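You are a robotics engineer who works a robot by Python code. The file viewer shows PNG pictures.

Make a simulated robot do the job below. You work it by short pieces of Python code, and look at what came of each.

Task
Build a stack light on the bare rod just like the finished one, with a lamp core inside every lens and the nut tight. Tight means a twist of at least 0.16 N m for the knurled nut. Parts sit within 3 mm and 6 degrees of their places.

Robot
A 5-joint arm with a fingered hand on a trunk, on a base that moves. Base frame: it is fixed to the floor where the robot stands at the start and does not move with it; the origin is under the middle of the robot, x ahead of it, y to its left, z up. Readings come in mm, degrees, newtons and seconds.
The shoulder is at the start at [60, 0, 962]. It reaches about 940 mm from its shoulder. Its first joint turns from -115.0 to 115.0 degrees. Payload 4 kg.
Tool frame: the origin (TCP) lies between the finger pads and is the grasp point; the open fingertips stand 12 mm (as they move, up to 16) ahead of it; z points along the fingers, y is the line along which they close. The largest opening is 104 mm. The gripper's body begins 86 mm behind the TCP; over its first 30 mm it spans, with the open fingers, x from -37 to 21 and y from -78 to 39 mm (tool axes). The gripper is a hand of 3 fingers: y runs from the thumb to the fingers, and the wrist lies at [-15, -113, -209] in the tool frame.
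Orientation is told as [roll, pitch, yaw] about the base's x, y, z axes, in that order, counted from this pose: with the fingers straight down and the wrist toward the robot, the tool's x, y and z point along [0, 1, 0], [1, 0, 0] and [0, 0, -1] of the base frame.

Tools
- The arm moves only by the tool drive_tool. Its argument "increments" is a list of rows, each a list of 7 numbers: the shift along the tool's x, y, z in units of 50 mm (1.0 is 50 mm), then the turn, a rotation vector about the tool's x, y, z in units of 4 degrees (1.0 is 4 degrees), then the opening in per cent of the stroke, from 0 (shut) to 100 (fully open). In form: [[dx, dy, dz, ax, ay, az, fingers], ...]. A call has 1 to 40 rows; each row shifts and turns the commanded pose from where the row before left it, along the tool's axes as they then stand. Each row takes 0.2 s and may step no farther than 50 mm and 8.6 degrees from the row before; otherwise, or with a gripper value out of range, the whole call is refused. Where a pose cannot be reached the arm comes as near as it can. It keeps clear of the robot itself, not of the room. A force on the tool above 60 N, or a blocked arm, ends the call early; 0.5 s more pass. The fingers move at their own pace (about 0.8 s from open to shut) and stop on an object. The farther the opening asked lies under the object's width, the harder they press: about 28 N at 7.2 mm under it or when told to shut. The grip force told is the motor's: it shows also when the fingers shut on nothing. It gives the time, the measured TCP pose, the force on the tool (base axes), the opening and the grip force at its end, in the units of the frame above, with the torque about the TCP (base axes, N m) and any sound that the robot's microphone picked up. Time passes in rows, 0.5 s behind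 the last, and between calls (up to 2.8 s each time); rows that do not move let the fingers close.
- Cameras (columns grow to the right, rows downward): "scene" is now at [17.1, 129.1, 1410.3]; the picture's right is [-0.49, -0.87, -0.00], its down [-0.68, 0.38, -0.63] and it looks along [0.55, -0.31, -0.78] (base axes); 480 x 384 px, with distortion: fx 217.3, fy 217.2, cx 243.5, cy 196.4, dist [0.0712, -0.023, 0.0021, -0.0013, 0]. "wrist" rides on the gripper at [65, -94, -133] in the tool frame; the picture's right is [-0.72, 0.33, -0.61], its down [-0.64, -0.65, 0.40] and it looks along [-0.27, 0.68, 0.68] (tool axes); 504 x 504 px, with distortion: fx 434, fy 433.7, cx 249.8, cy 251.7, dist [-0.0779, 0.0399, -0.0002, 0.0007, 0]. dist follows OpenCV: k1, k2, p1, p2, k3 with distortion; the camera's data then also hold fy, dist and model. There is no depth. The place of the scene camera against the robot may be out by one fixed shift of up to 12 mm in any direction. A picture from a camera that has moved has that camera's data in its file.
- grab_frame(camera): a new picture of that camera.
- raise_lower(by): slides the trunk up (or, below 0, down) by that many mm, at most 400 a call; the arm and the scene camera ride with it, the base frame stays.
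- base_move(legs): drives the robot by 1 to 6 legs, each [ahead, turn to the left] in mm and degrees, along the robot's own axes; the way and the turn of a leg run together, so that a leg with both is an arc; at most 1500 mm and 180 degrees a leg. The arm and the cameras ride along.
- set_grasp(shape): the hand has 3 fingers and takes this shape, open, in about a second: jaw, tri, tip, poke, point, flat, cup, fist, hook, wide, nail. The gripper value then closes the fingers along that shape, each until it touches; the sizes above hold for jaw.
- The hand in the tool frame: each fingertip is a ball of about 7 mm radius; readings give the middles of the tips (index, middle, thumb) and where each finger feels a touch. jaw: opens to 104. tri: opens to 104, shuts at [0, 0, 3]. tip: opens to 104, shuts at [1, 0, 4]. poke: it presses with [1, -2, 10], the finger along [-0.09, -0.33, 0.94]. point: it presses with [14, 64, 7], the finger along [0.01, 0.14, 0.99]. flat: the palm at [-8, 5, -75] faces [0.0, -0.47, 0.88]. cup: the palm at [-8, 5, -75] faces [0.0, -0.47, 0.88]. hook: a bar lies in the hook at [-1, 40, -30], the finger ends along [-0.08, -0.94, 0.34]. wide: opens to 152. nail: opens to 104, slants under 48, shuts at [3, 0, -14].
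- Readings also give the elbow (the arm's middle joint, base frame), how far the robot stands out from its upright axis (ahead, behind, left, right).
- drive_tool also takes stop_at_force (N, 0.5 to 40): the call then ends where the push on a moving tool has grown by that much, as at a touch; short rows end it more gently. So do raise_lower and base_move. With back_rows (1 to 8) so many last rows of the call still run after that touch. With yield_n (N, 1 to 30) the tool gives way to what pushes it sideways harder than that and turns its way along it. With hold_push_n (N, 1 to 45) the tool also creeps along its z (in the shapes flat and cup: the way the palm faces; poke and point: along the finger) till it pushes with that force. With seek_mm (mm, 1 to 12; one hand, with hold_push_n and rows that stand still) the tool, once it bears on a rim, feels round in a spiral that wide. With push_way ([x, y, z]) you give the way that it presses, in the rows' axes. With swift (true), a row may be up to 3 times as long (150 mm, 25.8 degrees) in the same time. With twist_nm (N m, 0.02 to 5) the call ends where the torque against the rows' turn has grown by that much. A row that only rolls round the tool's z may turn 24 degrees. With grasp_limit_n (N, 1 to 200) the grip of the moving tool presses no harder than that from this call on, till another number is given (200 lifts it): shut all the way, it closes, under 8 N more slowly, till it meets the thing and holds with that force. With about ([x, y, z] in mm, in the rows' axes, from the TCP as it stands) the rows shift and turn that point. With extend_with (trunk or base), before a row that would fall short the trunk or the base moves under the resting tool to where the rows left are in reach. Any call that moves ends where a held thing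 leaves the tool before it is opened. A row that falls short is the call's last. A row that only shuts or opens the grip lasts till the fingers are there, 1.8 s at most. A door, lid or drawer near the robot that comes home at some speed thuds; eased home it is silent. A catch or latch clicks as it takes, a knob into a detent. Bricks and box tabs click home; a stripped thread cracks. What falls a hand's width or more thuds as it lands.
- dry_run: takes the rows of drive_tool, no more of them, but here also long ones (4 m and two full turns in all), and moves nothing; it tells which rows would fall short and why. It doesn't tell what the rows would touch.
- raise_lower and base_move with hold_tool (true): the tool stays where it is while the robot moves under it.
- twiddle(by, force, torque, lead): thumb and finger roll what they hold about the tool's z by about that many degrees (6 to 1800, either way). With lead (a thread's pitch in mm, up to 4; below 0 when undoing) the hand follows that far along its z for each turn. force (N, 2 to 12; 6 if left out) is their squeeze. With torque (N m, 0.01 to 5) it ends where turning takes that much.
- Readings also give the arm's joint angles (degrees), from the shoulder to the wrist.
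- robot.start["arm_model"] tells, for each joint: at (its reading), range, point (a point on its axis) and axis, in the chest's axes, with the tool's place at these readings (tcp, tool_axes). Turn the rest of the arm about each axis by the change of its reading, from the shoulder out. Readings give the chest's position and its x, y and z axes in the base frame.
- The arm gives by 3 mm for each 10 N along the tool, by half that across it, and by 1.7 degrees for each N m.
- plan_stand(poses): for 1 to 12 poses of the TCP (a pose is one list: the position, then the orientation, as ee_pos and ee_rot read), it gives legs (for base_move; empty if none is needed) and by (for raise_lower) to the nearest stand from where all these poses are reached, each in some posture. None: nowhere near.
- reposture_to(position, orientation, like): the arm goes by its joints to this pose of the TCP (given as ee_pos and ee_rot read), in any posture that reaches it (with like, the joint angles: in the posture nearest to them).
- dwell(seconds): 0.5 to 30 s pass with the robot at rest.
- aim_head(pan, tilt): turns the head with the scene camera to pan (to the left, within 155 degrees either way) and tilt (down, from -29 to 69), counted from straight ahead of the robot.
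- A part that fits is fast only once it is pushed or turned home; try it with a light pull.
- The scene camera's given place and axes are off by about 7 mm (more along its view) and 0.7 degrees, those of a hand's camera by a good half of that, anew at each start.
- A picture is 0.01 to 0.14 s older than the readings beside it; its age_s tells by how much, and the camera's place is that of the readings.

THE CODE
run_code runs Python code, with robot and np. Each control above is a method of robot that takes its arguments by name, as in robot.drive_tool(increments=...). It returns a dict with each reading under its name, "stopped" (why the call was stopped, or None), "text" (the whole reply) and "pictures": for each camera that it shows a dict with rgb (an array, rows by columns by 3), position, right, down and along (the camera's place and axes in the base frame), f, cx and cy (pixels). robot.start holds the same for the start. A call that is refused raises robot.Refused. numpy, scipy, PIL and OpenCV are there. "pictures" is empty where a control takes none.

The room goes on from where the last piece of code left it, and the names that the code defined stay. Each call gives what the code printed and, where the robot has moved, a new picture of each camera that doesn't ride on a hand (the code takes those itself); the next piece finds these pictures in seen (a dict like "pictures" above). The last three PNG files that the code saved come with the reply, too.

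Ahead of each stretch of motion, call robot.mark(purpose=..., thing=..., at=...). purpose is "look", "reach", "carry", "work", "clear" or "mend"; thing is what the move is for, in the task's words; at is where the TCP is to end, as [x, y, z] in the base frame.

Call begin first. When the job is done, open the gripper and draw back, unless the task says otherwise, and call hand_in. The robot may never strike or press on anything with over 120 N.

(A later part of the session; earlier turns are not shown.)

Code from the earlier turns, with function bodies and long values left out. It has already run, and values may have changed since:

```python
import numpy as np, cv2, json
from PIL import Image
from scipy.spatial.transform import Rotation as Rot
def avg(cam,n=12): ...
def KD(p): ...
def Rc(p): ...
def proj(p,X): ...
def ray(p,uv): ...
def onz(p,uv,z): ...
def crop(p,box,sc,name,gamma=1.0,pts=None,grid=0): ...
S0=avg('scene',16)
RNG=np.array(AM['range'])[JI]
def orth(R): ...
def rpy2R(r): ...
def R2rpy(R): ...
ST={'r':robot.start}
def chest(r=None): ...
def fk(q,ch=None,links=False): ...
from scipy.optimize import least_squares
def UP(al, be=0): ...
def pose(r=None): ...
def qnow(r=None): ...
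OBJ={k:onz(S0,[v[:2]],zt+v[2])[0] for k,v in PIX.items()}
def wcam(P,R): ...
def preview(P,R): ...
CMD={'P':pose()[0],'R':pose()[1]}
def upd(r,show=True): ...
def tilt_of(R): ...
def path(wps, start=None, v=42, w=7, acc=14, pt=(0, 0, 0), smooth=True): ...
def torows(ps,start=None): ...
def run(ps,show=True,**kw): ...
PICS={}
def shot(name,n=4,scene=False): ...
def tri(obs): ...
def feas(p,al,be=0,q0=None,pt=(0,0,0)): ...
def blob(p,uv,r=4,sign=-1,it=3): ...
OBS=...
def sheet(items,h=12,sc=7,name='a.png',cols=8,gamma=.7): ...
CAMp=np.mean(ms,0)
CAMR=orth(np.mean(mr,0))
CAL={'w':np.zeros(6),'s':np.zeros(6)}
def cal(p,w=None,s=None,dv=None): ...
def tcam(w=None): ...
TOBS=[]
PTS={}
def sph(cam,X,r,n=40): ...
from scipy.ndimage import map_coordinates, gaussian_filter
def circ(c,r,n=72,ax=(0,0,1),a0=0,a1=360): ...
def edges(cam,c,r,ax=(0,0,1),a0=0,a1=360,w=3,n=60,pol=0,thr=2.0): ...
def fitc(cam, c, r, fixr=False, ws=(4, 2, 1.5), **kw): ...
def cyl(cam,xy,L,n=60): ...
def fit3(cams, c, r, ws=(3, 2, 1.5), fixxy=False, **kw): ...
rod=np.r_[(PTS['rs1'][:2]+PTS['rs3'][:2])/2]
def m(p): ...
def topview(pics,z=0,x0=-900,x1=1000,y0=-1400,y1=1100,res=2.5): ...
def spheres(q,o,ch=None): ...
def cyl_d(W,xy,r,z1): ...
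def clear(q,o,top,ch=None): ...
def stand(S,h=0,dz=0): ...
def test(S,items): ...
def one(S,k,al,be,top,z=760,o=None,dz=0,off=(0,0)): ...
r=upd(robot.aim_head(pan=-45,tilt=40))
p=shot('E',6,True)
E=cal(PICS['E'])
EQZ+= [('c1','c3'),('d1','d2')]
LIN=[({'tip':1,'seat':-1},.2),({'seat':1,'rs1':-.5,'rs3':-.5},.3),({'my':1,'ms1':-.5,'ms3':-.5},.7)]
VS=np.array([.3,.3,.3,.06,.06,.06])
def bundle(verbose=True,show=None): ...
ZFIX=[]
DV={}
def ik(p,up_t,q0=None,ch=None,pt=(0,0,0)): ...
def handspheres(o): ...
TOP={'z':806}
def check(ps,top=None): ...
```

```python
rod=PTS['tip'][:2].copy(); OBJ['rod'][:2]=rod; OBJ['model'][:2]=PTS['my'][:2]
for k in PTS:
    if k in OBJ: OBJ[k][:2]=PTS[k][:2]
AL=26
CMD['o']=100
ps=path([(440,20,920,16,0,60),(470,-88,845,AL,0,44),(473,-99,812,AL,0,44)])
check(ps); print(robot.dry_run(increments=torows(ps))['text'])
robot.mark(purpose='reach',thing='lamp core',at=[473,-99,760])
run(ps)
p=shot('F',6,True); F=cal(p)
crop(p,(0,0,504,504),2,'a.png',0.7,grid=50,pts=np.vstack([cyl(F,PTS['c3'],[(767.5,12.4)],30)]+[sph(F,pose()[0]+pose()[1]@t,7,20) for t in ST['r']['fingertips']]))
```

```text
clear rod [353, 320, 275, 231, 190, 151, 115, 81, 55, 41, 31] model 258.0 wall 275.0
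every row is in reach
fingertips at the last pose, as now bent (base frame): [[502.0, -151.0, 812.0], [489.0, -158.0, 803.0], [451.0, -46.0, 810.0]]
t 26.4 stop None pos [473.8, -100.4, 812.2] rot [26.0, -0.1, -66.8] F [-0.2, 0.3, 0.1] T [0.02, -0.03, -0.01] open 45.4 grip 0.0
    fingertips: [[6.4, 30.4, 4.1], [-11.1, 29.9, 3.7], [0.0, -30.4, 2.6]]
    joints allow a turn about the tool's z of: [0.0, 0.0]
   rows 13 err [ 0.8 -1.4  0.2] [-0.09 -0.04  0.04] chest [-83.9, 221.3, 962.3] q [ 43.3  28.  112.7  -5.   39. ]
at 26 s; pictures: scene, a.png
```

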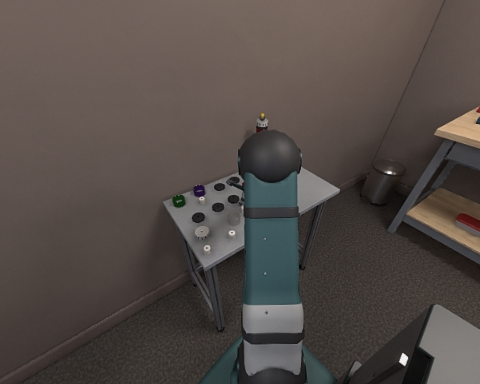

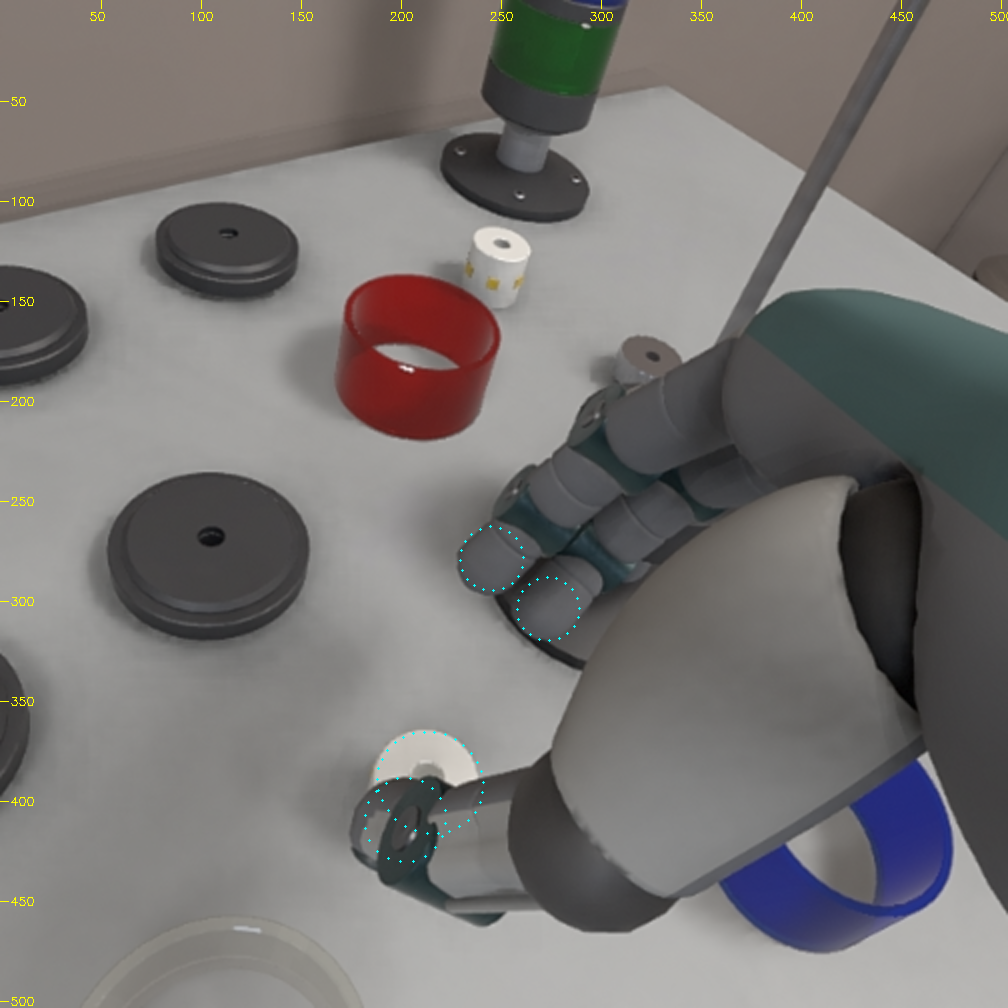

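```python
for k,uv,r_ in (('c5',(250.5,121),4.5),('d5',(113.5,115.5),5.5),('d3',(104.5,267.5),8),('nut',(326,177.5),4.5)):
    OBS[k]['F']=blob(F,uv,r_)
OBS['ms1']['F']=(229.6,74.7);OBS['ms2']['F']=(259.6,96.6);OBS['ms3']['F']=(287.8,89.4);OBS['corner']['F']=(333,42.7)
e=edges(F,PTS['c3'],12.35,a0=-120,a1=30,pol=-1,w=3)
c,r_,res,n=fitc(F,PTS['c3'],12.35,fixr=True,a0=-120,a1=30,pol=-1);print(c,res,n)
OBS['c3']['F']=tuple(proj(F,c)[0])
sheet([(k,F,OBS[k]['F'],np.vstack([OBS[k]['F'],proj(F,PTS[k])[0]])) for k in OBS if 'F' in OBS[k]],cols=5,h=14,sc=8)
bundle()
F=cal(PICS['F'],dv=DV['F'])
crop(F,(40,220,170,330),8,'b.png',0.5,grid=10,pts=cyl(F,PTS['d3'],[(PTS['d3'][2],23),(PTS['d3'][2]-4,28),(PTS['d3'][2]-10,28)],40))
```

```text
[473.91 -98.71 767.47] 0.06509515095404783 60
S0 rms 0.15 worst ms2 0.3 
A rms 0.23 worst ms1 0.39 [-0.04 -0.11  0.02  0.03  0.01 -0.06]
B rms 0.13 worst corner 0.26 [-0.06  0.59  0.03  0.    0.03  0.02]
F rms 0.15 worst ms2 0.31 [-0.1  -0.05 -0.01  0.02 -0.01  0.01]
C rms 0.15 worst my 0.37 [ 0.21 -0.26 -0.04 -0.03 -0.03  0.02]
E rms 0.11 worst seat 0.32 [ 0.04  0.1  -0.04 -0.04  0.02 -0.01]
D rms 0.08 worst d3 0.16 [-0.03 -0.13  0.04  0.   -0.03  0.02]
tool pt [ 5.7 58.1  3. ] [0.46 0.4 ]
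tool pt [-10.6  58.2   4.1] [-1.34 -0.11]
w [-1.47  2.57  2.48 -0.32 -0.16  0.44] [0.52 1.17 1.23 0.08 0.07 0.08]
s [ 0.3   0.61 -0.36  0.36  0.87  0.27] [2.18 2.2  2.38 0.17 0.15 0.13]
corner [ 735.68 -592.43  739.78] [1.22 2.18 2.1 ]
ms1 [ 708.36 -350.45  750.45] [1.   1.52 1.68]
ms2 [ 663.86 -349.05  750.41] [0.93 1.46 1.68]
ms3 [ 662.17 -392.54  750.35] [0.93 1.52 1.7 ]
c5 [ 622.4  -285.71  765.64] [0.91 1.34 1.62]
nut [ 544.63 -297.92  756.47] [0.82 1.3  1.67]
d5 [ 690.38 -199.08  754.95] [1.12 1.35 1.66]
d4 [ 688.86 -106.01  754.95] [1.2  1.27 1.67]
d3 [ 568.1  -107.15  754.94] [1.01 1.12 1.68]
d2 [565.43 -19.05 754.95] [1.12 1.04 1.69]
c3 [ 474.35 -100.23  765.72] [0.85 1.01 1.62]
c4 [644.78  18.27 765.68] [1.27 1.13 1.62]
rs1 [ 515.43 -183.84  750.41] [0.87 1.13 1.67]
rs2 [ 471.1  -182.1   750.38] [0.83 1.09 1.66]
rs3 [ 469.61 -225.71  750.4 ] [0.81 1.11 1.67]
tip [ 492.62 -205.04 1051.13] [0.84 1.08 1.43]
my [ 685.22 -370.68 1057.62] [1.06 1.5  1.44]
c1 [387.06 138.72 765.72] [1.09 0.81 1.63]
cap [470.52 113.63 763.91] [1.77 1.39 3.01]
d1 [562.03  82.78 754.95] [1.33 1.05 1.7 ]
seat [ 492.6  -204.95  803.86] [0.83 1.09 1.62]
at 26 s; pictures: a.png, b.png
```

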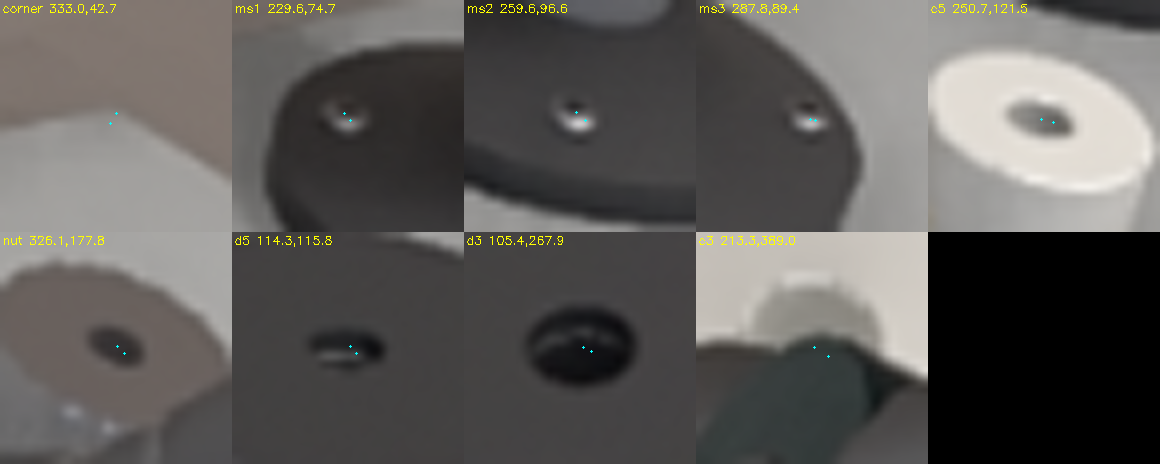

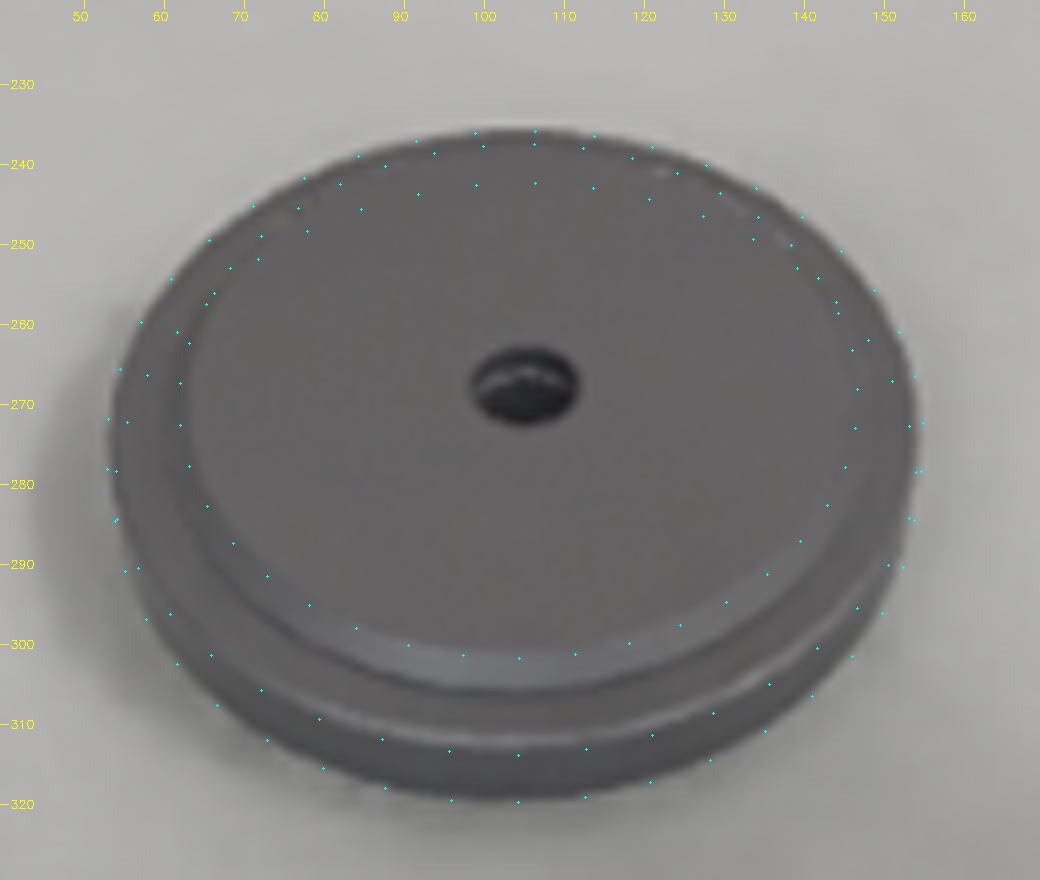

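```python
rod=PTS['tip'][:2].copy(); OBJ['rod'][:2]=rod; OBJ['model'][:2]=PTS['my'][:2]
for k in PTS:
    if k in OBJ: OBJ[k][:2]=PTS[k][:2]
def hold(o,n=1): return [(CMD['P'],CMD['R'],o)]*n
def err(): return pose()[0]-CMD['P']
tg=np.r_[PTS['c3'][:2],760]-err()
ps=path([(*tg,AL,0,44,18)],pt=(0,.8,0),acc=9)
check(ps)
run(ps,stop_at_force=None) if False else None
r=run(ps)
p=shot('G',4); G=cal(p)
crop(p,(150,230,350,430),5,'a.png',0.7,grid=20,pts=np.vstack([cyl(G,PTS['c3'],[(765.7,12.4)],30)]+[sph(G,pose()[0]+pose()[1]@t,7,20) for t in ST['r']['fingertips']]))
print(pose()[1].T@(PTS['c3']-pose()[0]))
```

```text
clear rod [29, 22, 18, 18, 18] model 260.0 wall 275.0
t 27.8 stop None pos [472.8, -98.6, 759.8] rot [26.2, -0.1, -66.8] F [-0.4, 0.6, -0.9] T [0.02, -0.01, 0.02] open 45.4 grip 0.2
    fingertips: [[6.4, 30.4, 4.1], [-11.1, 29.9, 3.7], [0.0, -30.4, 2.6]]
    joints allow a turn about the tool's z of: [0.0, 0.0]
   rows 5 err [-0.44 -0.5  -0.  ] [-0.01 -0.22 -0.05] chest [-83.9, 221.3, 962.3] q [ 43.3  34.5 113.3 -12.   39. ]
[ 3.32  2.12 -4.96]
at 28 s; pictures: scene, a.png
```

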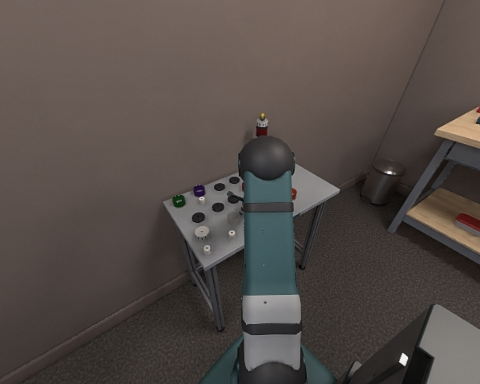

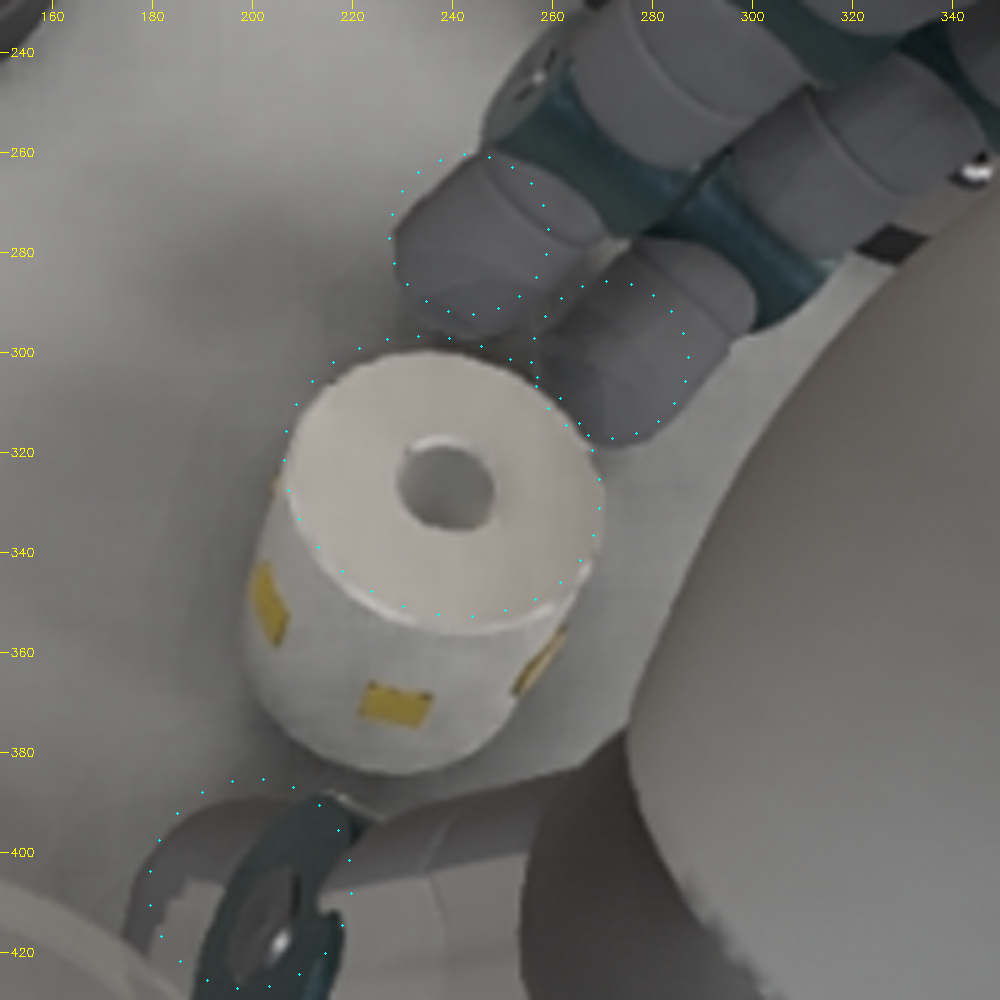

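```python
c,r_,res,n=fitc(G,PTS['c3'],12.35,ws=(5,2,1.5),a0=-140,a1=60,pol=-1);print(c,r_,res,n)
h=fitc(G,c,3.75,ws=(3,2),pol=1);print(h)
OBS['c3']['G']=tuple(proj(G,h[0])[0])
TOBS+= [(np.array([6.4,30.4,4.1]),np.array([244.6,280.3]),1.2),(np.array([-11.1,29.9,3.7]),np.array([273.2,302.8]),1.2)]
bundle(show=('c3','tip','seat','d3'))
r=run(hold(0),grasp_limit_n=15)
p=shot('H',4); H=cal(p)
crop(p,(150,230,350,430),5,'a.png',0.7,grid=20,pts=np.vstack([cyl(H,PTS['c3'],[(PTS['c3'][2],12.4)],30)]+[sph(H,pose()[0]+pose()[1]@t,7,20) for t in ST['r']['fingertips']]))
```

```text
[473.04 -99.28 765.72] 12.441196396973151 0.06580882725841963 60
(array([473.13, -99.22, 765.72]), np.float64(3.806184608213656), np.float64(0.05855760119237474), 60)
S0 rms 0.15 worst ms2 0.3 
A rms 0.23 worst ms3 0.39 [-0.07 -0.14  0.    0.04 -0.   -0.06]
B rms 0.13 worst my 0.26 [-0.09  0.54  0.02  0.01  0.03  0.02]
F rms 0.15 worst ms2 0.3 [-0.41  0.13 -0.14  0.06 -0.02  0.02]
C rms 0.15 worst my 0.35 [ 0.2  -0.29 -0.03 -0.03 -0.03  0.02]
E rms 0.11 worst seat 0.3 [ 0.03  0.15 -0.07 -0.04  0.03 -0.01]
D rms 0.08 worst rs2 0.14 [-0.04 -0.1   0.03  0.   -0.02  0.02]
G rms 0.11 worst c3 0.16 [ 0.38 -0.18  0.21 -0.05  0.01 -0.  ]
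tool pt [ 5.7 58.1  3. ] [1.15 0.89]
tool pt [-10.6  58.2   4.1] [-0.72  0.32]
tool pt [ 6.4 30.4  4.1] [-0.04 -1.77]
tool pt [-11.1  29.9   3.7] [-0.39  0.84]
w [-1.    2.35  2.21 -0.3  -0.13  0.46] [0.49 1.08 1.11 0.08 0.07 0.08]
s [0.18 0.87 0.26 0.4  0.88 0.3 ] [2.17 2.2  2.32 0.17 0.15 0.13]
d3 [ 568.02 -106.56  754.78] [0.89 1.08 1.57]
c3 [474.16 -99.72 765.44] [0.71 0.98 1.47]
tip [ 492.56 -204.5  1051.31] [0.72 1.04 1.31]
seat [ 492.52 -204.43  803.7 ] [0.7  1.05 1.48]
t 29.3 stop None pos [472.8, -98.7, 760.2] rot [26.2, -0.1, -66.8] F [0.5, 0.9, -0.2] T [-0.01, 0.02, 0.0] open 16.7 grip 10.7
    mean force: [0.07, -0.01, 0.31]
    fingertips: [[6.4, 12.5, 4.4], [-11.4, 14.1, 4.9], [-0.3, -19.5, 2.4]]
    touch: [[4.0, 8.9, 3.8], [-8.9, 8.2, 5.5], [-0.6, -14.0, 2.8]]
    joints allow a turn about the tool's z of: [0.0, 0.0]
   rows 1 err [-0.44 -0.6   0.4 ] [-0.01 -0.22 -0.05] chest [-83.9, 221.3, 962.3] q [ 43.3  34.4 113.3 -12.   39. ]
at 29 s; pictures: scene, a.png
```

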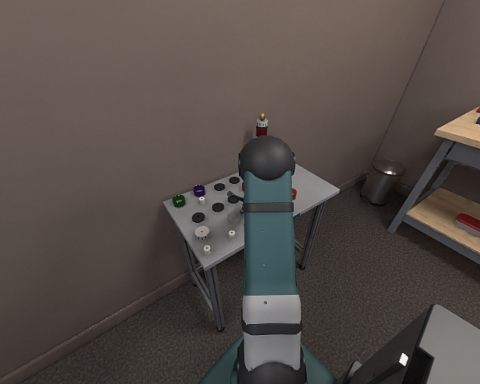

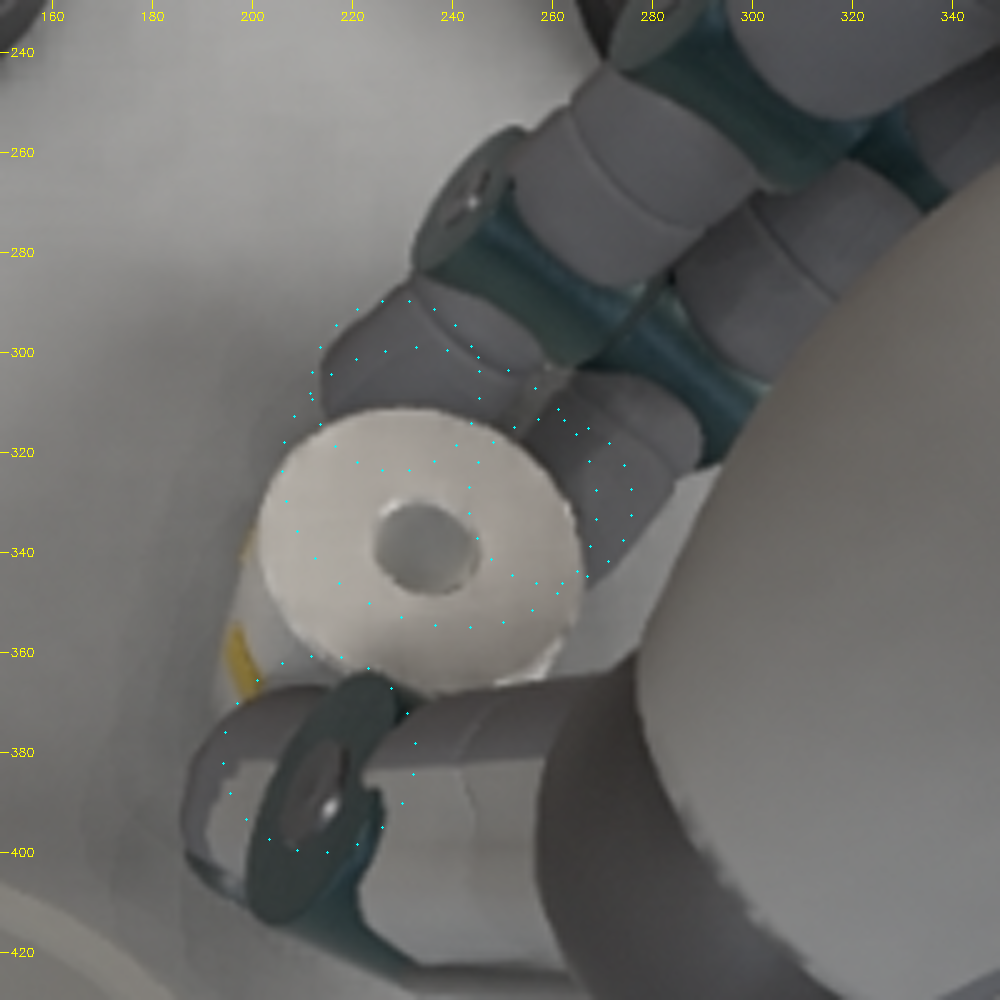

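```python
def axv(t): 
    a=np.array([np.tan(np.radians(t[0])),np.tan(np.radians(t[1])),1.]); return a/np.linalg.norm(a)
def onplane(cam,uv,c,ax):
    d=ray(cam,uv); t=((c-cam['position'])@ax)/(d@ax); return cam['position']+d*t[:,None]
def side_pts(cam,c,ax,r,h0,h1,sgn,n=14):
    d=cam['position']-c; d=d-ax*(d@ax); Dd=np.linalg.norm(d); d/=Dd; l=np.cross(ax,d)*sgn
    e=d*r/Dd+l*np.sqrt(1-(r/Dd)**2)
    return c+r*e+np.linspace(h0,h1,n)[:,None]*ax,e
def edge1(cam,u,nr,w,pol=0,thr=2.0):
    s=np.arange(-w-.5,w+.51,.25); P=u[:,None]+nr[:,None]*s[None,:,None]
    if 'sp' not in cam:
        from scipy.ndimage import spline_filter
        cam['sp']=[spline_filter(cam['rgb'][...,k],3,mode='nearest') for k in range(3)]
    v=np.stack([map_coordinates(cam['sp'][k],[P[...,1],P[...,0]],order=3,mode='nearest',prefilter=False) for k in range(3)],-1)
    d=v[:,4:]-v[:,:-4]; g=np.linalg.norm(d,axis=2)/1.732 if pol==0 else pol*d.mean(2); s=s[2:-2]; out=[]
    for i in range(len(u)):
        j=g[i].argmax()
        if j==0 or j==len(s)-1 or g[i,j]<thr or not(1<u[i,0]<502 and 1<u[i,1]<502): continue
        a,b,cc=g[i,j-1:j+2]; out.append(u[i]+nr[i]*(s[j]+.25*.5*(a-cc)/(a-2*b+cc-1e-9)))
    return np.array(out).reshape(-1,2)
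def side_edges(cam,c,ax,r,h0,h1,sgn,w,pol=0,thr=2,n=14):
    X,e=side_pts(cam,c,ax,r,h0,h1,sgn,n); u=proj(cam,X); t=proj(cam,X+ax*.5)-u; nr=np.c_[t[:,1],-t[:,0]]; nr/=np.linalg.norm(nr,axis=1)[:,None]
    nr*=np.sign(((proj(cam,X+e)-u)*nr).sum(1))[:,None]; return edge1(cam,u,nr,w,pol,thr)
def raydist(cam,uv,c,ax):
    n=np.cross(ray(cam,uv),ax); n/=np.linalg.norm(n,axis=1)[:,None]; return n@(c-cam['position'])
def fitbody(cam,c,feats,tilt=(0,0),ws=(5,3,1.5,1.2),zsd=None,tsd=None,mask=None,show=None,quiet=False):
    # feats: ('c',h,r,a0,a1,pol) circles, ('s',r,h0,h1,sgn,pol) side lines; h along the axis from c
    x=np.r_[c,tilt].astype(float); x0=x.copy()
    for w_ in ws:
        ax=axv(x[3:]); Es=[]
        for ft in feats:
            if ft[0]=='c': e=edges(cam,x[:3]+ax*ft[1],ft[2],ax,ft[3],ft[4],w=min(w_,max(1.2,ft[2]*.9)),n=int(max(16,min(90,(ft[4]-ft[3])*ft[2]/40))),pol=ft[5])
            else: e=side_edges(cam,x[:3],ax,*ft[1:5],w_,ft[5])
            if mask is not None and len(e): e=e[~mask[np.round(e[:,1]).astype(int),np.round(e[:,0]).astype(int)]]
            Es.append(e)
        def f(y):
            ax=axv(y[3:]); r=[]
            for ft,e in zip(feats,Es):
                if not len(e): continue
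                if ft[0]=='c': cc=y[:3]+ax*ft[1]; r.append(np.linalg.norm(onplane(cam,e,cc,ax)-cc,axis=1)-ft[2])
                else: r.append(np.abs(raydist(cam,e,y[:3],ax))-ft[1])
            if zsd: r.append([(y[2]-x0[2])/zsd*.1])
            if tsd: r.append((y[3:]-x0[3:])/tsd*.1)
            return np.concatenate(r)
        def loss(z):
            k=(2 if tsd else 0)+(1 if zsd else 0); rho=np.vstack([np.log1p(z),1/(1+z),-1/(1+z)**2])
            if k: rho[:,-k:]=np.vstack([z[-k:],np.ones(k),np.zeros(k)])
            return rho
        s=least_squares(f,x,loss=loss,f_scale=max(.12,w_*.08)); x=s.x
    ax=axv(x[3:]); sd=np.sqrt(np.diag(np.linalg.pinv(s.jac.T@s.jac)))*.1
    if not quiet: print('fit c',x[:3],'tilt',x[3:],'sd',sd,'n',[len(e) for e in Es],'res',np.median(np.abs(s.fun)).round(3))
    if show:
        E=np.vstack(Es); lo=np.maximum(E.min(0).astype(int)-35,0); hi=np.minimum(E.max(0).astype(int)+35,504); sc=int(max(2,900//max(hi-lo)))
        M=np.vstack([proj(cam,circ(x[:3]+ax*ft[1],ft[2],60,ax)) if ft[0]=='c' else proj(cam,side_pts(cam,x[:3],ax,*ft[1:5])[0]) for ft in feats])
        a=crop(cam,(*lo,*hi),sc,None,.6,grid=20,pts=M)
        for u,v in E: cv2.circle(a,(int(round((u-lo[0]+.5)*sc-.5)),int(round((v-lo[1]+.5)*sc-.5))),1,(255,0,0),-1)
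        Image.fromarray(a).save(show)
    return x[:3],x[3:]
G=cal(PICS['G']);H=cal(PICS['H'])
CORE=[('c',0,12.45,-160,100,-1),('c',0,3.8,0,360,1)]
fitbody(G,PTS['c3'],CORE,show='a.png')
fitbody(G,PTS['c3'],CORE+[('s',12.45,-22,-3,1,0),('s',12.45,-22,-3,-1,0),('c',-25,12.45,40,170,0)],show='a.png')
c0=onz(H,[(235,339)],765.5)[0]
fitbody(H,c0,CORE,show='b.png')
```

```text
fit c [473.54 -99.44 765.25] tilt [0.2  0.59] sd [0.1  0.19 0.31 0.41 0.31] n [77, 33] res 0.068
fit c [473.62 -99.64 764.87] tilt [-0.45  1.07] sd [0.06 0.09 0.14 0.14 0.12] n [77, 33, 12, 14, 38] res 0.07
fit c [470.91 -94.4  765.47] tilt [0.09 0.08] sd [0.11 0.2  0.35 0.41 0.36] n [80, 27] res 0.059
at 29 s; pictures: a.png, b.png
```

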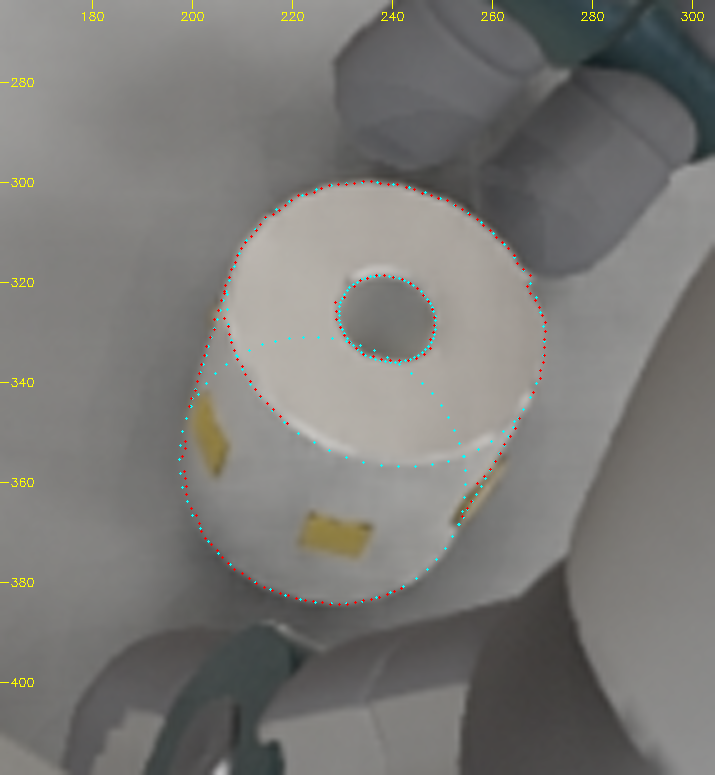

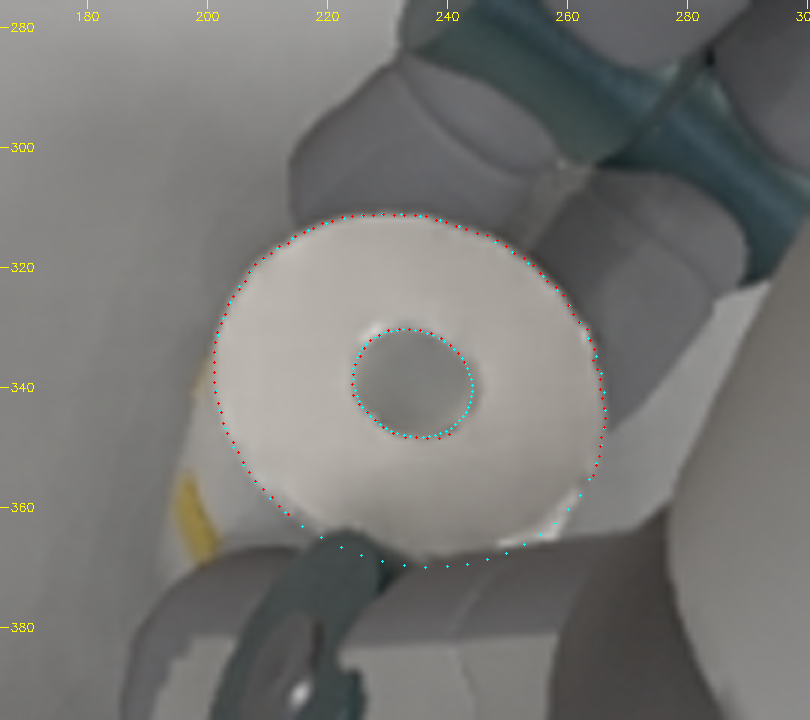

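```python
def tool_up(R): return R.T@np.array([0,0,1.])
def camtool(name):
    # tool pose implied by the picture's own camera data
    p=PICS[name]; R=(CAMR.T@Rc(p)).T; return p['position']-R@CAMp,R
def inhand(name,c,t,h):
    P,R=camtool(name); ax=axv(t); return R.T@(c-ax*h-P),R.T@ax
def albe(u): return np.degrees(np.arctan2(u[0],-u[2])),np.degrees(np.arcsin(u[1]))
c,t=fitbody(H,c0,CORE); ptb,upt=inhand('H',c,t,25); print(ptb,albe(upt))
ZTIP=PTS['tip'][2]; rod=PTS['tip'][:2].copy()
P,R,q=feas([*rod,ZTIP+14],AL,0,pt=ptb); xh=np.cross(R[:,1],[0,0,-1.]);xh*=np.sign(xh@R[:,0]);print(xh,q)
tg=np.r_[rod,ZTIP+14]-22*xh
P,R,q=feas(tg,AL,0,pt=ptb); print(proj(cal(wcam(P,R)),[[*rod,z] for z in (ZTIP,1020,950,804)]))
s0=CMD['P']+CMD['R']@ptb
ps=path([(s0[0],s0[1],s0[2]+45,AL,0,0),(s0[0]-2,s0[1]-14,1010,AL,0,0),(tg[0]-6,tg[1]+45,ZTIP+19,AL,0,0),(*tg,AL,0,0)],pt=ptb) if CMD['o']==0 else None
check(ps)
robot.mark(purpose='carry',thing='lamp core',at=[*map(float,rod),823])
r=run(ps)
p=shot('I',6,True); I=cal(p)
crop(p,(0,0,504,504),2,'a.png',0.7,grid=50,pts=proj(I,[[*rod,z] for z in np.linspace(804,ZTIP,12)]))
```

```text
fit c [470.91 -94.4  765.47] tilt [0.09 0.08] sd [0.11 0.2  0.35 0.41 0.36] n [80, 27] res 0.059
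[-8.32 -3.57 18.33] (np.float64(26.134594259367265), np.float64(0.0029061588798974785))
[0.96 0.29 0.  ] [49.76 23.28 71.52 41.07 39.03]
[[169.85 363.31]
 [163.34 391.81]
 [153.01 437.3 ]
 [140.82 491.16]]
clear rod [30, 35, 54, 54, 52, 50, 47, 45, 50, 38, 29, 27] model 211.0 wall 283.0
t 32.1 stop None pos [471.1, -213.8, 1084.5] rot [25.9, -0.1, -74.7] F [0.3, -0.1, -0.2] T [0.02, 0.04, -0.01] open 15.1 grip 15.0
    fingertips: [[5.7, 12.6, 4.3], [-11.4, 14.1, 4.9], [0.4, -18.5, 3.0]]
    touch: [[4.1, 8.4, 3.4], [-10.2, 8.8, 4.5], [-0.4, -12.3, 2.6]]
    joints allow a turn about the tool's z of: [0.0, 0.0]
   rows 12 err [-0.79  0.63 -0.93] [-0.12  0.07  0.18] chest [-83.8, 221.2, 962.3] q [51.3 21.1 74.8 40.  39. ]
at 32 s; pictures: scene, a.png
```

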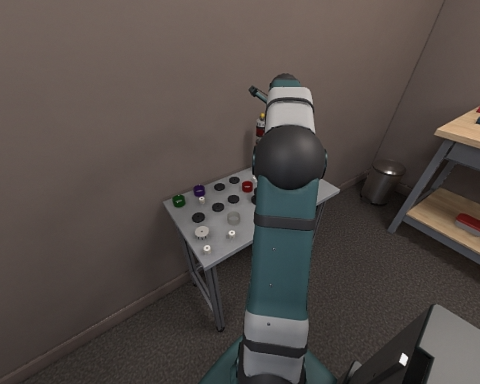

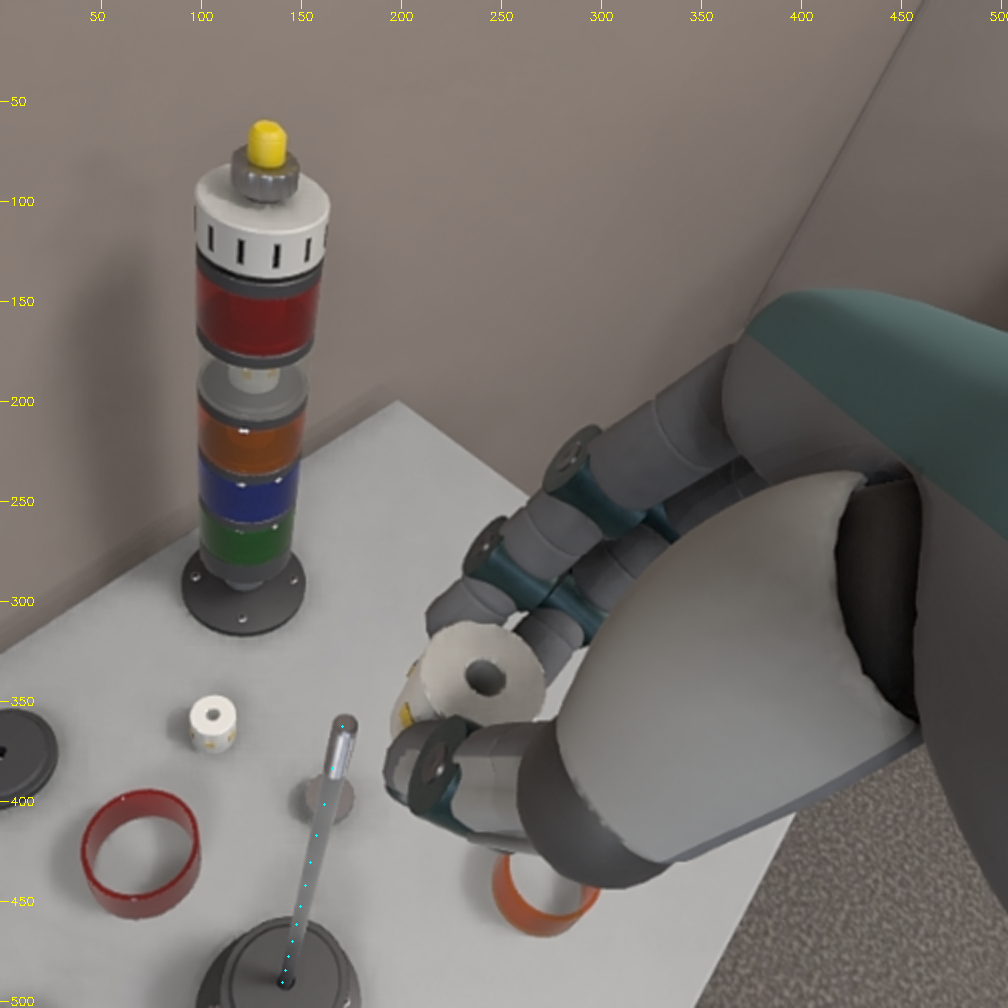

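```python
P,R=camtool('I'); c0=P+R@(ptb+upt*25)
c0=onz(I,[(242,338)],c0[2])[0]
CORE=[('c',0,12.45,-190,70,0),('c',0,3.8,0,360,1)]
c,t=fitbody(I,c0,CORE,show='a.png')
c,t=fitbody(I,c,CORE+[('s',12.45,-22,-6,-1,0)],tilt=t,show='a.png',ws=(3,1.5,1.2))
print(inhand('I',c,t,25),albe(inhand('I',c,t,25)[1]))
tp=fitc(I,[*rod,ZTIP],2.9,ws=(2,1.5),a0=-150,a1=60);print(tp)
crop(I,(150,340,200,400),16,'b.png',0.7,grid=10,pts=cyl(I,tp[0],[(ZTIP,2.9)],20))
```

```text
fit c [ 469.79 -213.08 1089.75] tilt [-4.27 -0.95] sd [0.07 0.22 0.35 0.43 0.39] n [71, 29] res 0.059
fit c [ 469.6  -212.47 1090.69] tilt [-5.52 -1.46] sd [0.07 0.22 0.36 0.23 0.42] n [66, 30, 12] res 0.073
(array([-8.26, -1.74, 18.48]), array([ 0.35,  0.  , -0.94])) (np.float64(20.23615005520021), np.float64(0.03006744541603004))
(array([ 492.17, -205.02, 1051.31]), np.float64(2.8985963004268007), np.float64(0.02244376955393501), 60)
at 32 s; pictures: a.png, b.png
```

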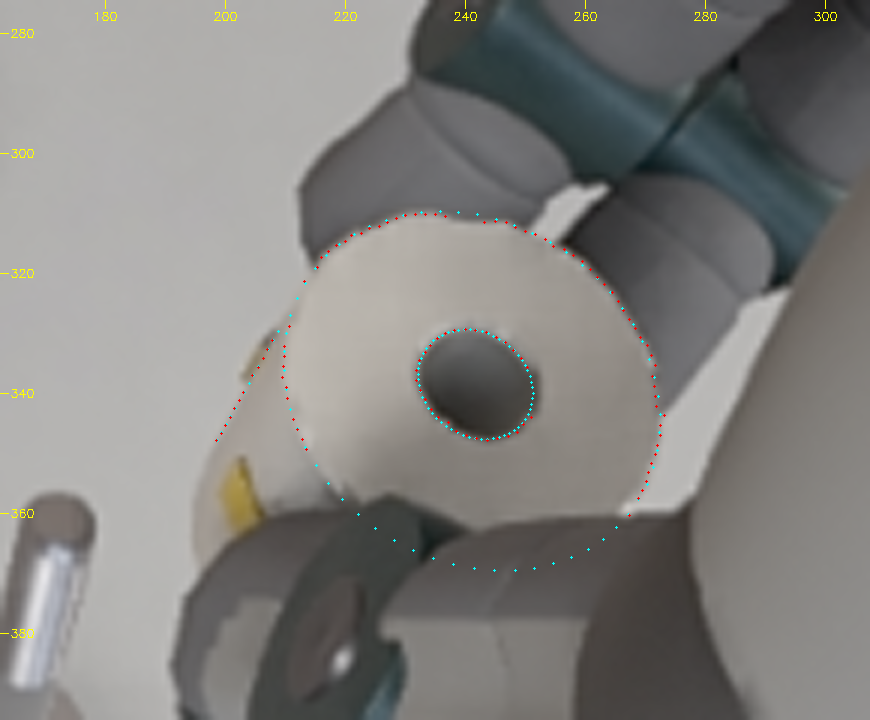

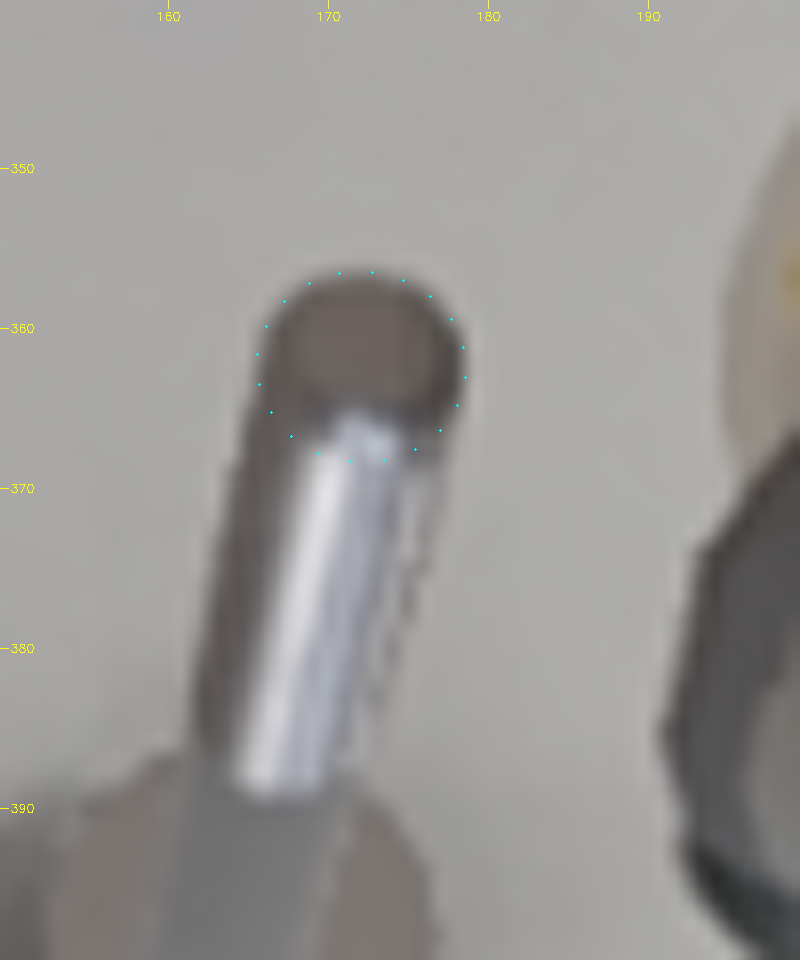

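```python
OBS['tip']['I']=(172.05,361.3)
OBS['c5']['I']=blob(I,(106.5,357),4.5)
OBS['ms1']['I']=(97.3,288);OBS['ms2']['I']=(121,308.7);OBS['ms3']['I']=(146.5,289.7);OBS['corner']['I']=(198.5,200);OBS['seat']['I']=(142.7,490.7);OBS['my']['I']=(133.2,63)
sheet([(k,I,OBS[k]['I'],np.vstack([OBS[k]['I'],proj(I,PTS[k])[0]])) for k in OBS if 'I' in OBS[k]],cols=4,h=12,sc=10)
bundle(show=('c3','tip','seat','d3'))
I=cal(PICS['I'])
c,t=fitbody(I,c,CORE+[('s',12.45,-22,-6,-1,0)],tilt=t,ws=(3,1.5,1.2))
c2,t2=fitbody(I,c,CORE,tilt=t,ws=(3,1.5,1.2))
print(inhand('I',c,t,25),inhand('I',c2,t2,25))
print('tip in I',onz(I,[OBS['tip']['I']],PTS['tip'][2]),camtool('I')[0]-PICS['I']['pose'][0],Rot.from_matrix(camtool('I')[1]@PICS['I']['pose'][1].T).as_rotvec(degrees=True))
for k in 'ABCDEFGHI':
    P,R=camtool(k);print(k,R.T@(P-PICS[k]['pose'][0]),Rot.from_matrix(R.T@PICS[k]['pose'][1]).as_rotvec(degrees=True))
```

```text
S0 rms 0.15 worst ms3 0.29 
A rms 0.23 worst ms3 0.4 [-0.06 -0.21  0.11  0.05 -0.02 -0.06]
B rms 0.18 worst my 0.41 [-0.21  0.64  0.12  0.01  0.01  0.02]
F rms 0.15 worst ms3 0.37 [-0.41  0.12 -0.08  0.04 -0.03  0.02]
I rms 0.31 worst my 0.84 [ 0.16 -0.01 -0.91  0.07  0.09 -0.01]
C rms 0.14 worst ms2 0.34 [ 0.11 -0.2   0.14 -0.03 -0.04  0.02]
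E rms 0.14 worst seat 0.4 [ 0.06  0.18 -0.06 -0.07  0.03 -0.01]
D rms 0.09 worst c3 0.15 [-0.06 -0.12  0.06 -0.   -0.03  0.02]
G rms 0.13 worst c3 0.18 [ 0.4  -0.22  0.24 -0.06  0.01 -0.  ]
tool pt [ 5.7 58.1  3. ] [1.04 0.57]
tool pt [-10.6  58.2   4.1] [-0.77  0.02]
tool pt [ 6.4 30.4  4.1] [-0.15 -1.98]
tool pt [-11.1  29.9   3.7] [-0.43  0.66]
w [-1.07  2.69  2.48 -0.25 -0.15  0.4 ] [0.43 0.89 1.01 0.07 0.07 0.08]
s [0.6  1.18 0.41 0.42 0.83 0.26] [2.11 2.16 2.29 0.16 0.15 0.13]
d3 [ 568.2 -107.   754.4] [0.8  0.92 1.4 ]
c3 [ 474.29 -100.07  765.01] [0.62 0.81 1.3 ]
tip [ 492.43 -204.67 1051.37] [0.58 0.86 1.17]
seat [ 492.28 -204.64  803.46] [0.59 0.87 1.31]
fit c [ 469.63 -212.72 1090.31] tilt [-5.55 -1.47] sd [0.07 0.22 0.36 0.23 0.42] n [67, 30, 12] res 0.072
fit c [ 469.82 -213.3  1089.42] tilt [-4.27 -1.  ] sd [0.07 0.22 0.35 0.43 0.39] n [71, 29] res 0.06
(array([-8.45, -1.5 , 18.81]), array([ 0.35,  0.  , -0.94])) (array([-9.36, -0.84, 19.41]), array([ 0.37, -0.  , -0.93]))
tip in I [[ 492.48 -205.43 1051.37]] [0.72 0.13 1.55] [ 0.04 -0.04 -0.06]
A [-0.23  0.29  0.14] [ 0.01 -0.01  0.08]
B [ 0.25 -0.21  0.71] [ 0.09  0.02 -0.  ]
C [ 0.03 -0.09 -0.47] [-0.05 -0.11  0.01]
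D [-0.05  0.01 -0.38] [-0.05  0.1  -0.08]
E [-1.24 -0.64  0.51] [ 0.12  0.16 -0.1 ]
F [0.53 0.72 0.58] [-0.05  0.   -0.02]
G [-0.28 -1.13 -0.67] [-0.08  0.17  0.  ]
H [-0.41 -1.13 -0.65] [-0.06  0.18  0.  ]
I [ 1.34  0.06 -1.07] [ 0.   -0.05 -0.06]
at 32 s; pictures: a.png
```

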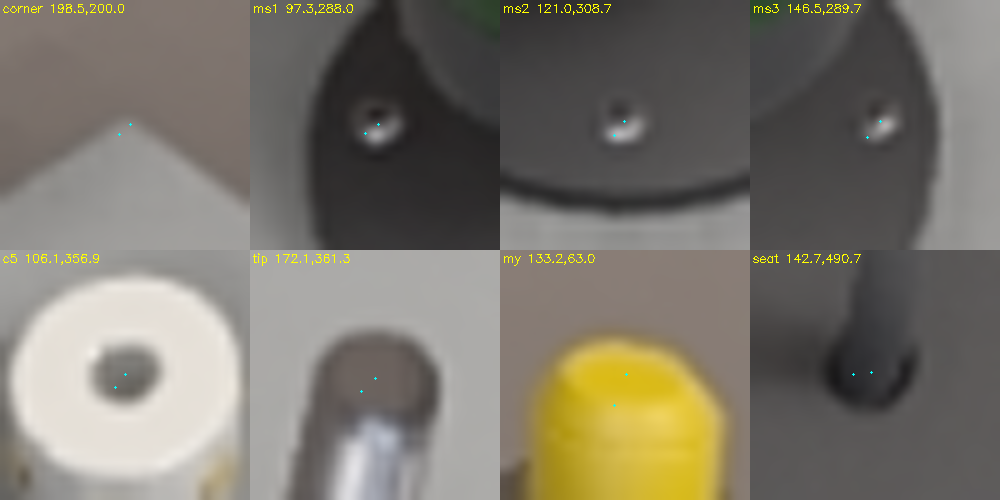

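```python
VS=np.array([.6,.6,.6,.08,.08,.08])
OBS['my']['I']=(132.6,63.0)
bundle(show=('c3','tip','seat','d3'))
ZTIP=PTS['tip'][2]; rod=PTS['tip'][:2].copy()
def truepose(name,dv=None):
    cam=cal(PICS[name],dv=DV.get(name) if dv is None else dv); tc=tcam(); R=(Rc(tc).T@Rc(cam)).T; return cam['position']-R@tc['position'],R
Pt,Rt=truepose('I'); e=Pt-CMD['P']; print('e',e,Rot.from_matrix(Rt@CMD['R'].T).as_rotvec(degrees=True))
I=cal(PICS['I'])
c,t=fitbody(I,c,CORE+[('s',12.45,-22,-6,-1,0)],tilt=t,ws=(3,1.5,1.2)); a1=inhand('I',c,t,25)
c2,t2=fitbody(I,c,CORE,tilt=t,ws=(3,1.5,1.2)); a2=inhand('I',c2,t2,25)
ptb=.7*a1[0]+.3*a2[0]; al,be=albe(.7*a1[1]+.3*a2[1]); print(ptb,al,be)
tg=np.r_[rod,ZTIP+5]-e*.6
ps=path([(tg[0]-3,tg[1]-1,tg[2]+6,al,be,0,10),(*tg,al,be,0,6)],pt=ptb,acc=8)
check(ps); r=run(ps)
p=shot('J',6); J=cal(p)
crop(p,(0,0,504,504),2,'a.png',0.7,grid=50,pts=proj(J,[[*rod,z] for z in np.linspace(804,ZTIP,12)]))
P,R=camtool('J')
c,t=fitbody(J,P+R@(ptb+25*UP(al,be)),CORE+[('s',12.45,-22,-6,-1,0)],show='b.png'); print(inhand('J',c,t,25),'bottom-rod',(c-25*axv(t))-np.r_[rod,ZTIP])
```

```text
S0 rms 0.15 worst ms3 0.29 
A rms 0.2 worst ms3 0.39 [-0.14 -0.34  0.2   0.07 -0.   -0.06]
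B rms 0.13 worst ms1 0.26 [-0.41  1.01  0.3   0.01 -0.02  0.04]
F rms 0.14 worst ms3 0.37 [-0.49  0.19 -0.04  0.01 -0.02  0.02]
I rms 0.19 worst seat 0.33 [ 0.18 -0.2  -1.75  0.06  0.09 -0.06]
C rms 0.14 worst ms2 0.34 [ 0.22 -0.28  0.11 -0.02 -0.03  0.04]
E rms 0.12 worst seat 0.36 [ 0.19  0.37 -0.   -0.08  0.    0.  ]
D rms 0.08 worst rs2 0.15 [-0.1  -0.25  0.13 -0.02 -0.03  0.03]
G rms 0.04 worst c3 0.06 [ 0.54 -0.29  0.32 -0.03  0.   -0.  ]
tool pt [ 5.7 58.1  3. ] [1.03 0.68]
tool pt [-10.6  58.2   4.1] [-0.77  0.11]
tool pt [ 6.4 30.4  4.1] [-0.12 -1.83]
tool pt [-11.1  29.9   3.7] [-0.38  0.77]
w [-0.94  2.72  2.41 -0.23 -0.16  0.35] [0.54 1.14 1.2  0.08 0.08 0.1 ]
s [0.8  1.66 0.45 0.41 0.81 0.22] [2.22 2.27 2.43 0.17 0.15 0.14]
d3 [ 568.16 -106.91  754.76] [0.98 1.16 1.68]
c3 [474.36 -99.96 765.29] [0.8  1.05 1.59]
tip [ 492.4  -204.48 1051.5 ] [0.75 1.13 1.41]
seat [ 492.31 -204.48  803.73] [0.75 1.14 1.59]
e [ 0.24  0.83 -1.27] [ 0.02 -0.02  0.12]
fit c [ 469.71 -212.74 1090.33] tilt [-5.58 -1.43] sd [0.07 0.22 0.36 0.23 0.42] n [68, 30, 11] res 0.072
fit c [ 469.88 -213.26 1089.52] tilt [-4.29 -1.03] sd [0.07 0.22 0.35 0.43 0.39] n [71, 29] res 0.061
[-8.63 -1.27 18.98] 20.592371670185333 -0.03261564371759627
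clear rod [27, 26, 25, 24, 22, 18, 12] model 190.0 wall 260.0
t 34.0 stop None pos [493.2, -207.1, 1079.1] rot [20.7, -0.1, -67.7] F [0.5, 0.1, 0.3] T [0.02, -0.01, -0.01] open 15.1 grip 14.9
    fingertips: [[5.7, 12.6, 4.3], [-11.4, 14.1, 4.9], [0.4, -18.5, 3.0]]
    touch: [[3.4, 9.5, 3.1], [-10.0, 9.6, 4.7], [-1.0, -13.0, 2.5]]
    joints allow a turn about the tool's z of: [0.0, 0.0]
   rows 7 err [-0.84 -1.47  1.03] [-0.08 -0.15 -0.04] chest [-83.9, 221.2, 962.3] q [49.3 25.6 67.7 45.  32.1]
fit c [ 492.16 -205.   1083.47] tilt [-0.12 -1.03] sd [0.05 0.18 0.29 0.24 0.35] n [69, 29, 11] res 0.072
(array([-7.9 , -2.61, 17.67]), array([ 0.34,  0.02, -0.94])) bottom-rod [-0.19 -0.07  6.97]
at 34 s; pictures: scene, a.png, b.png
```

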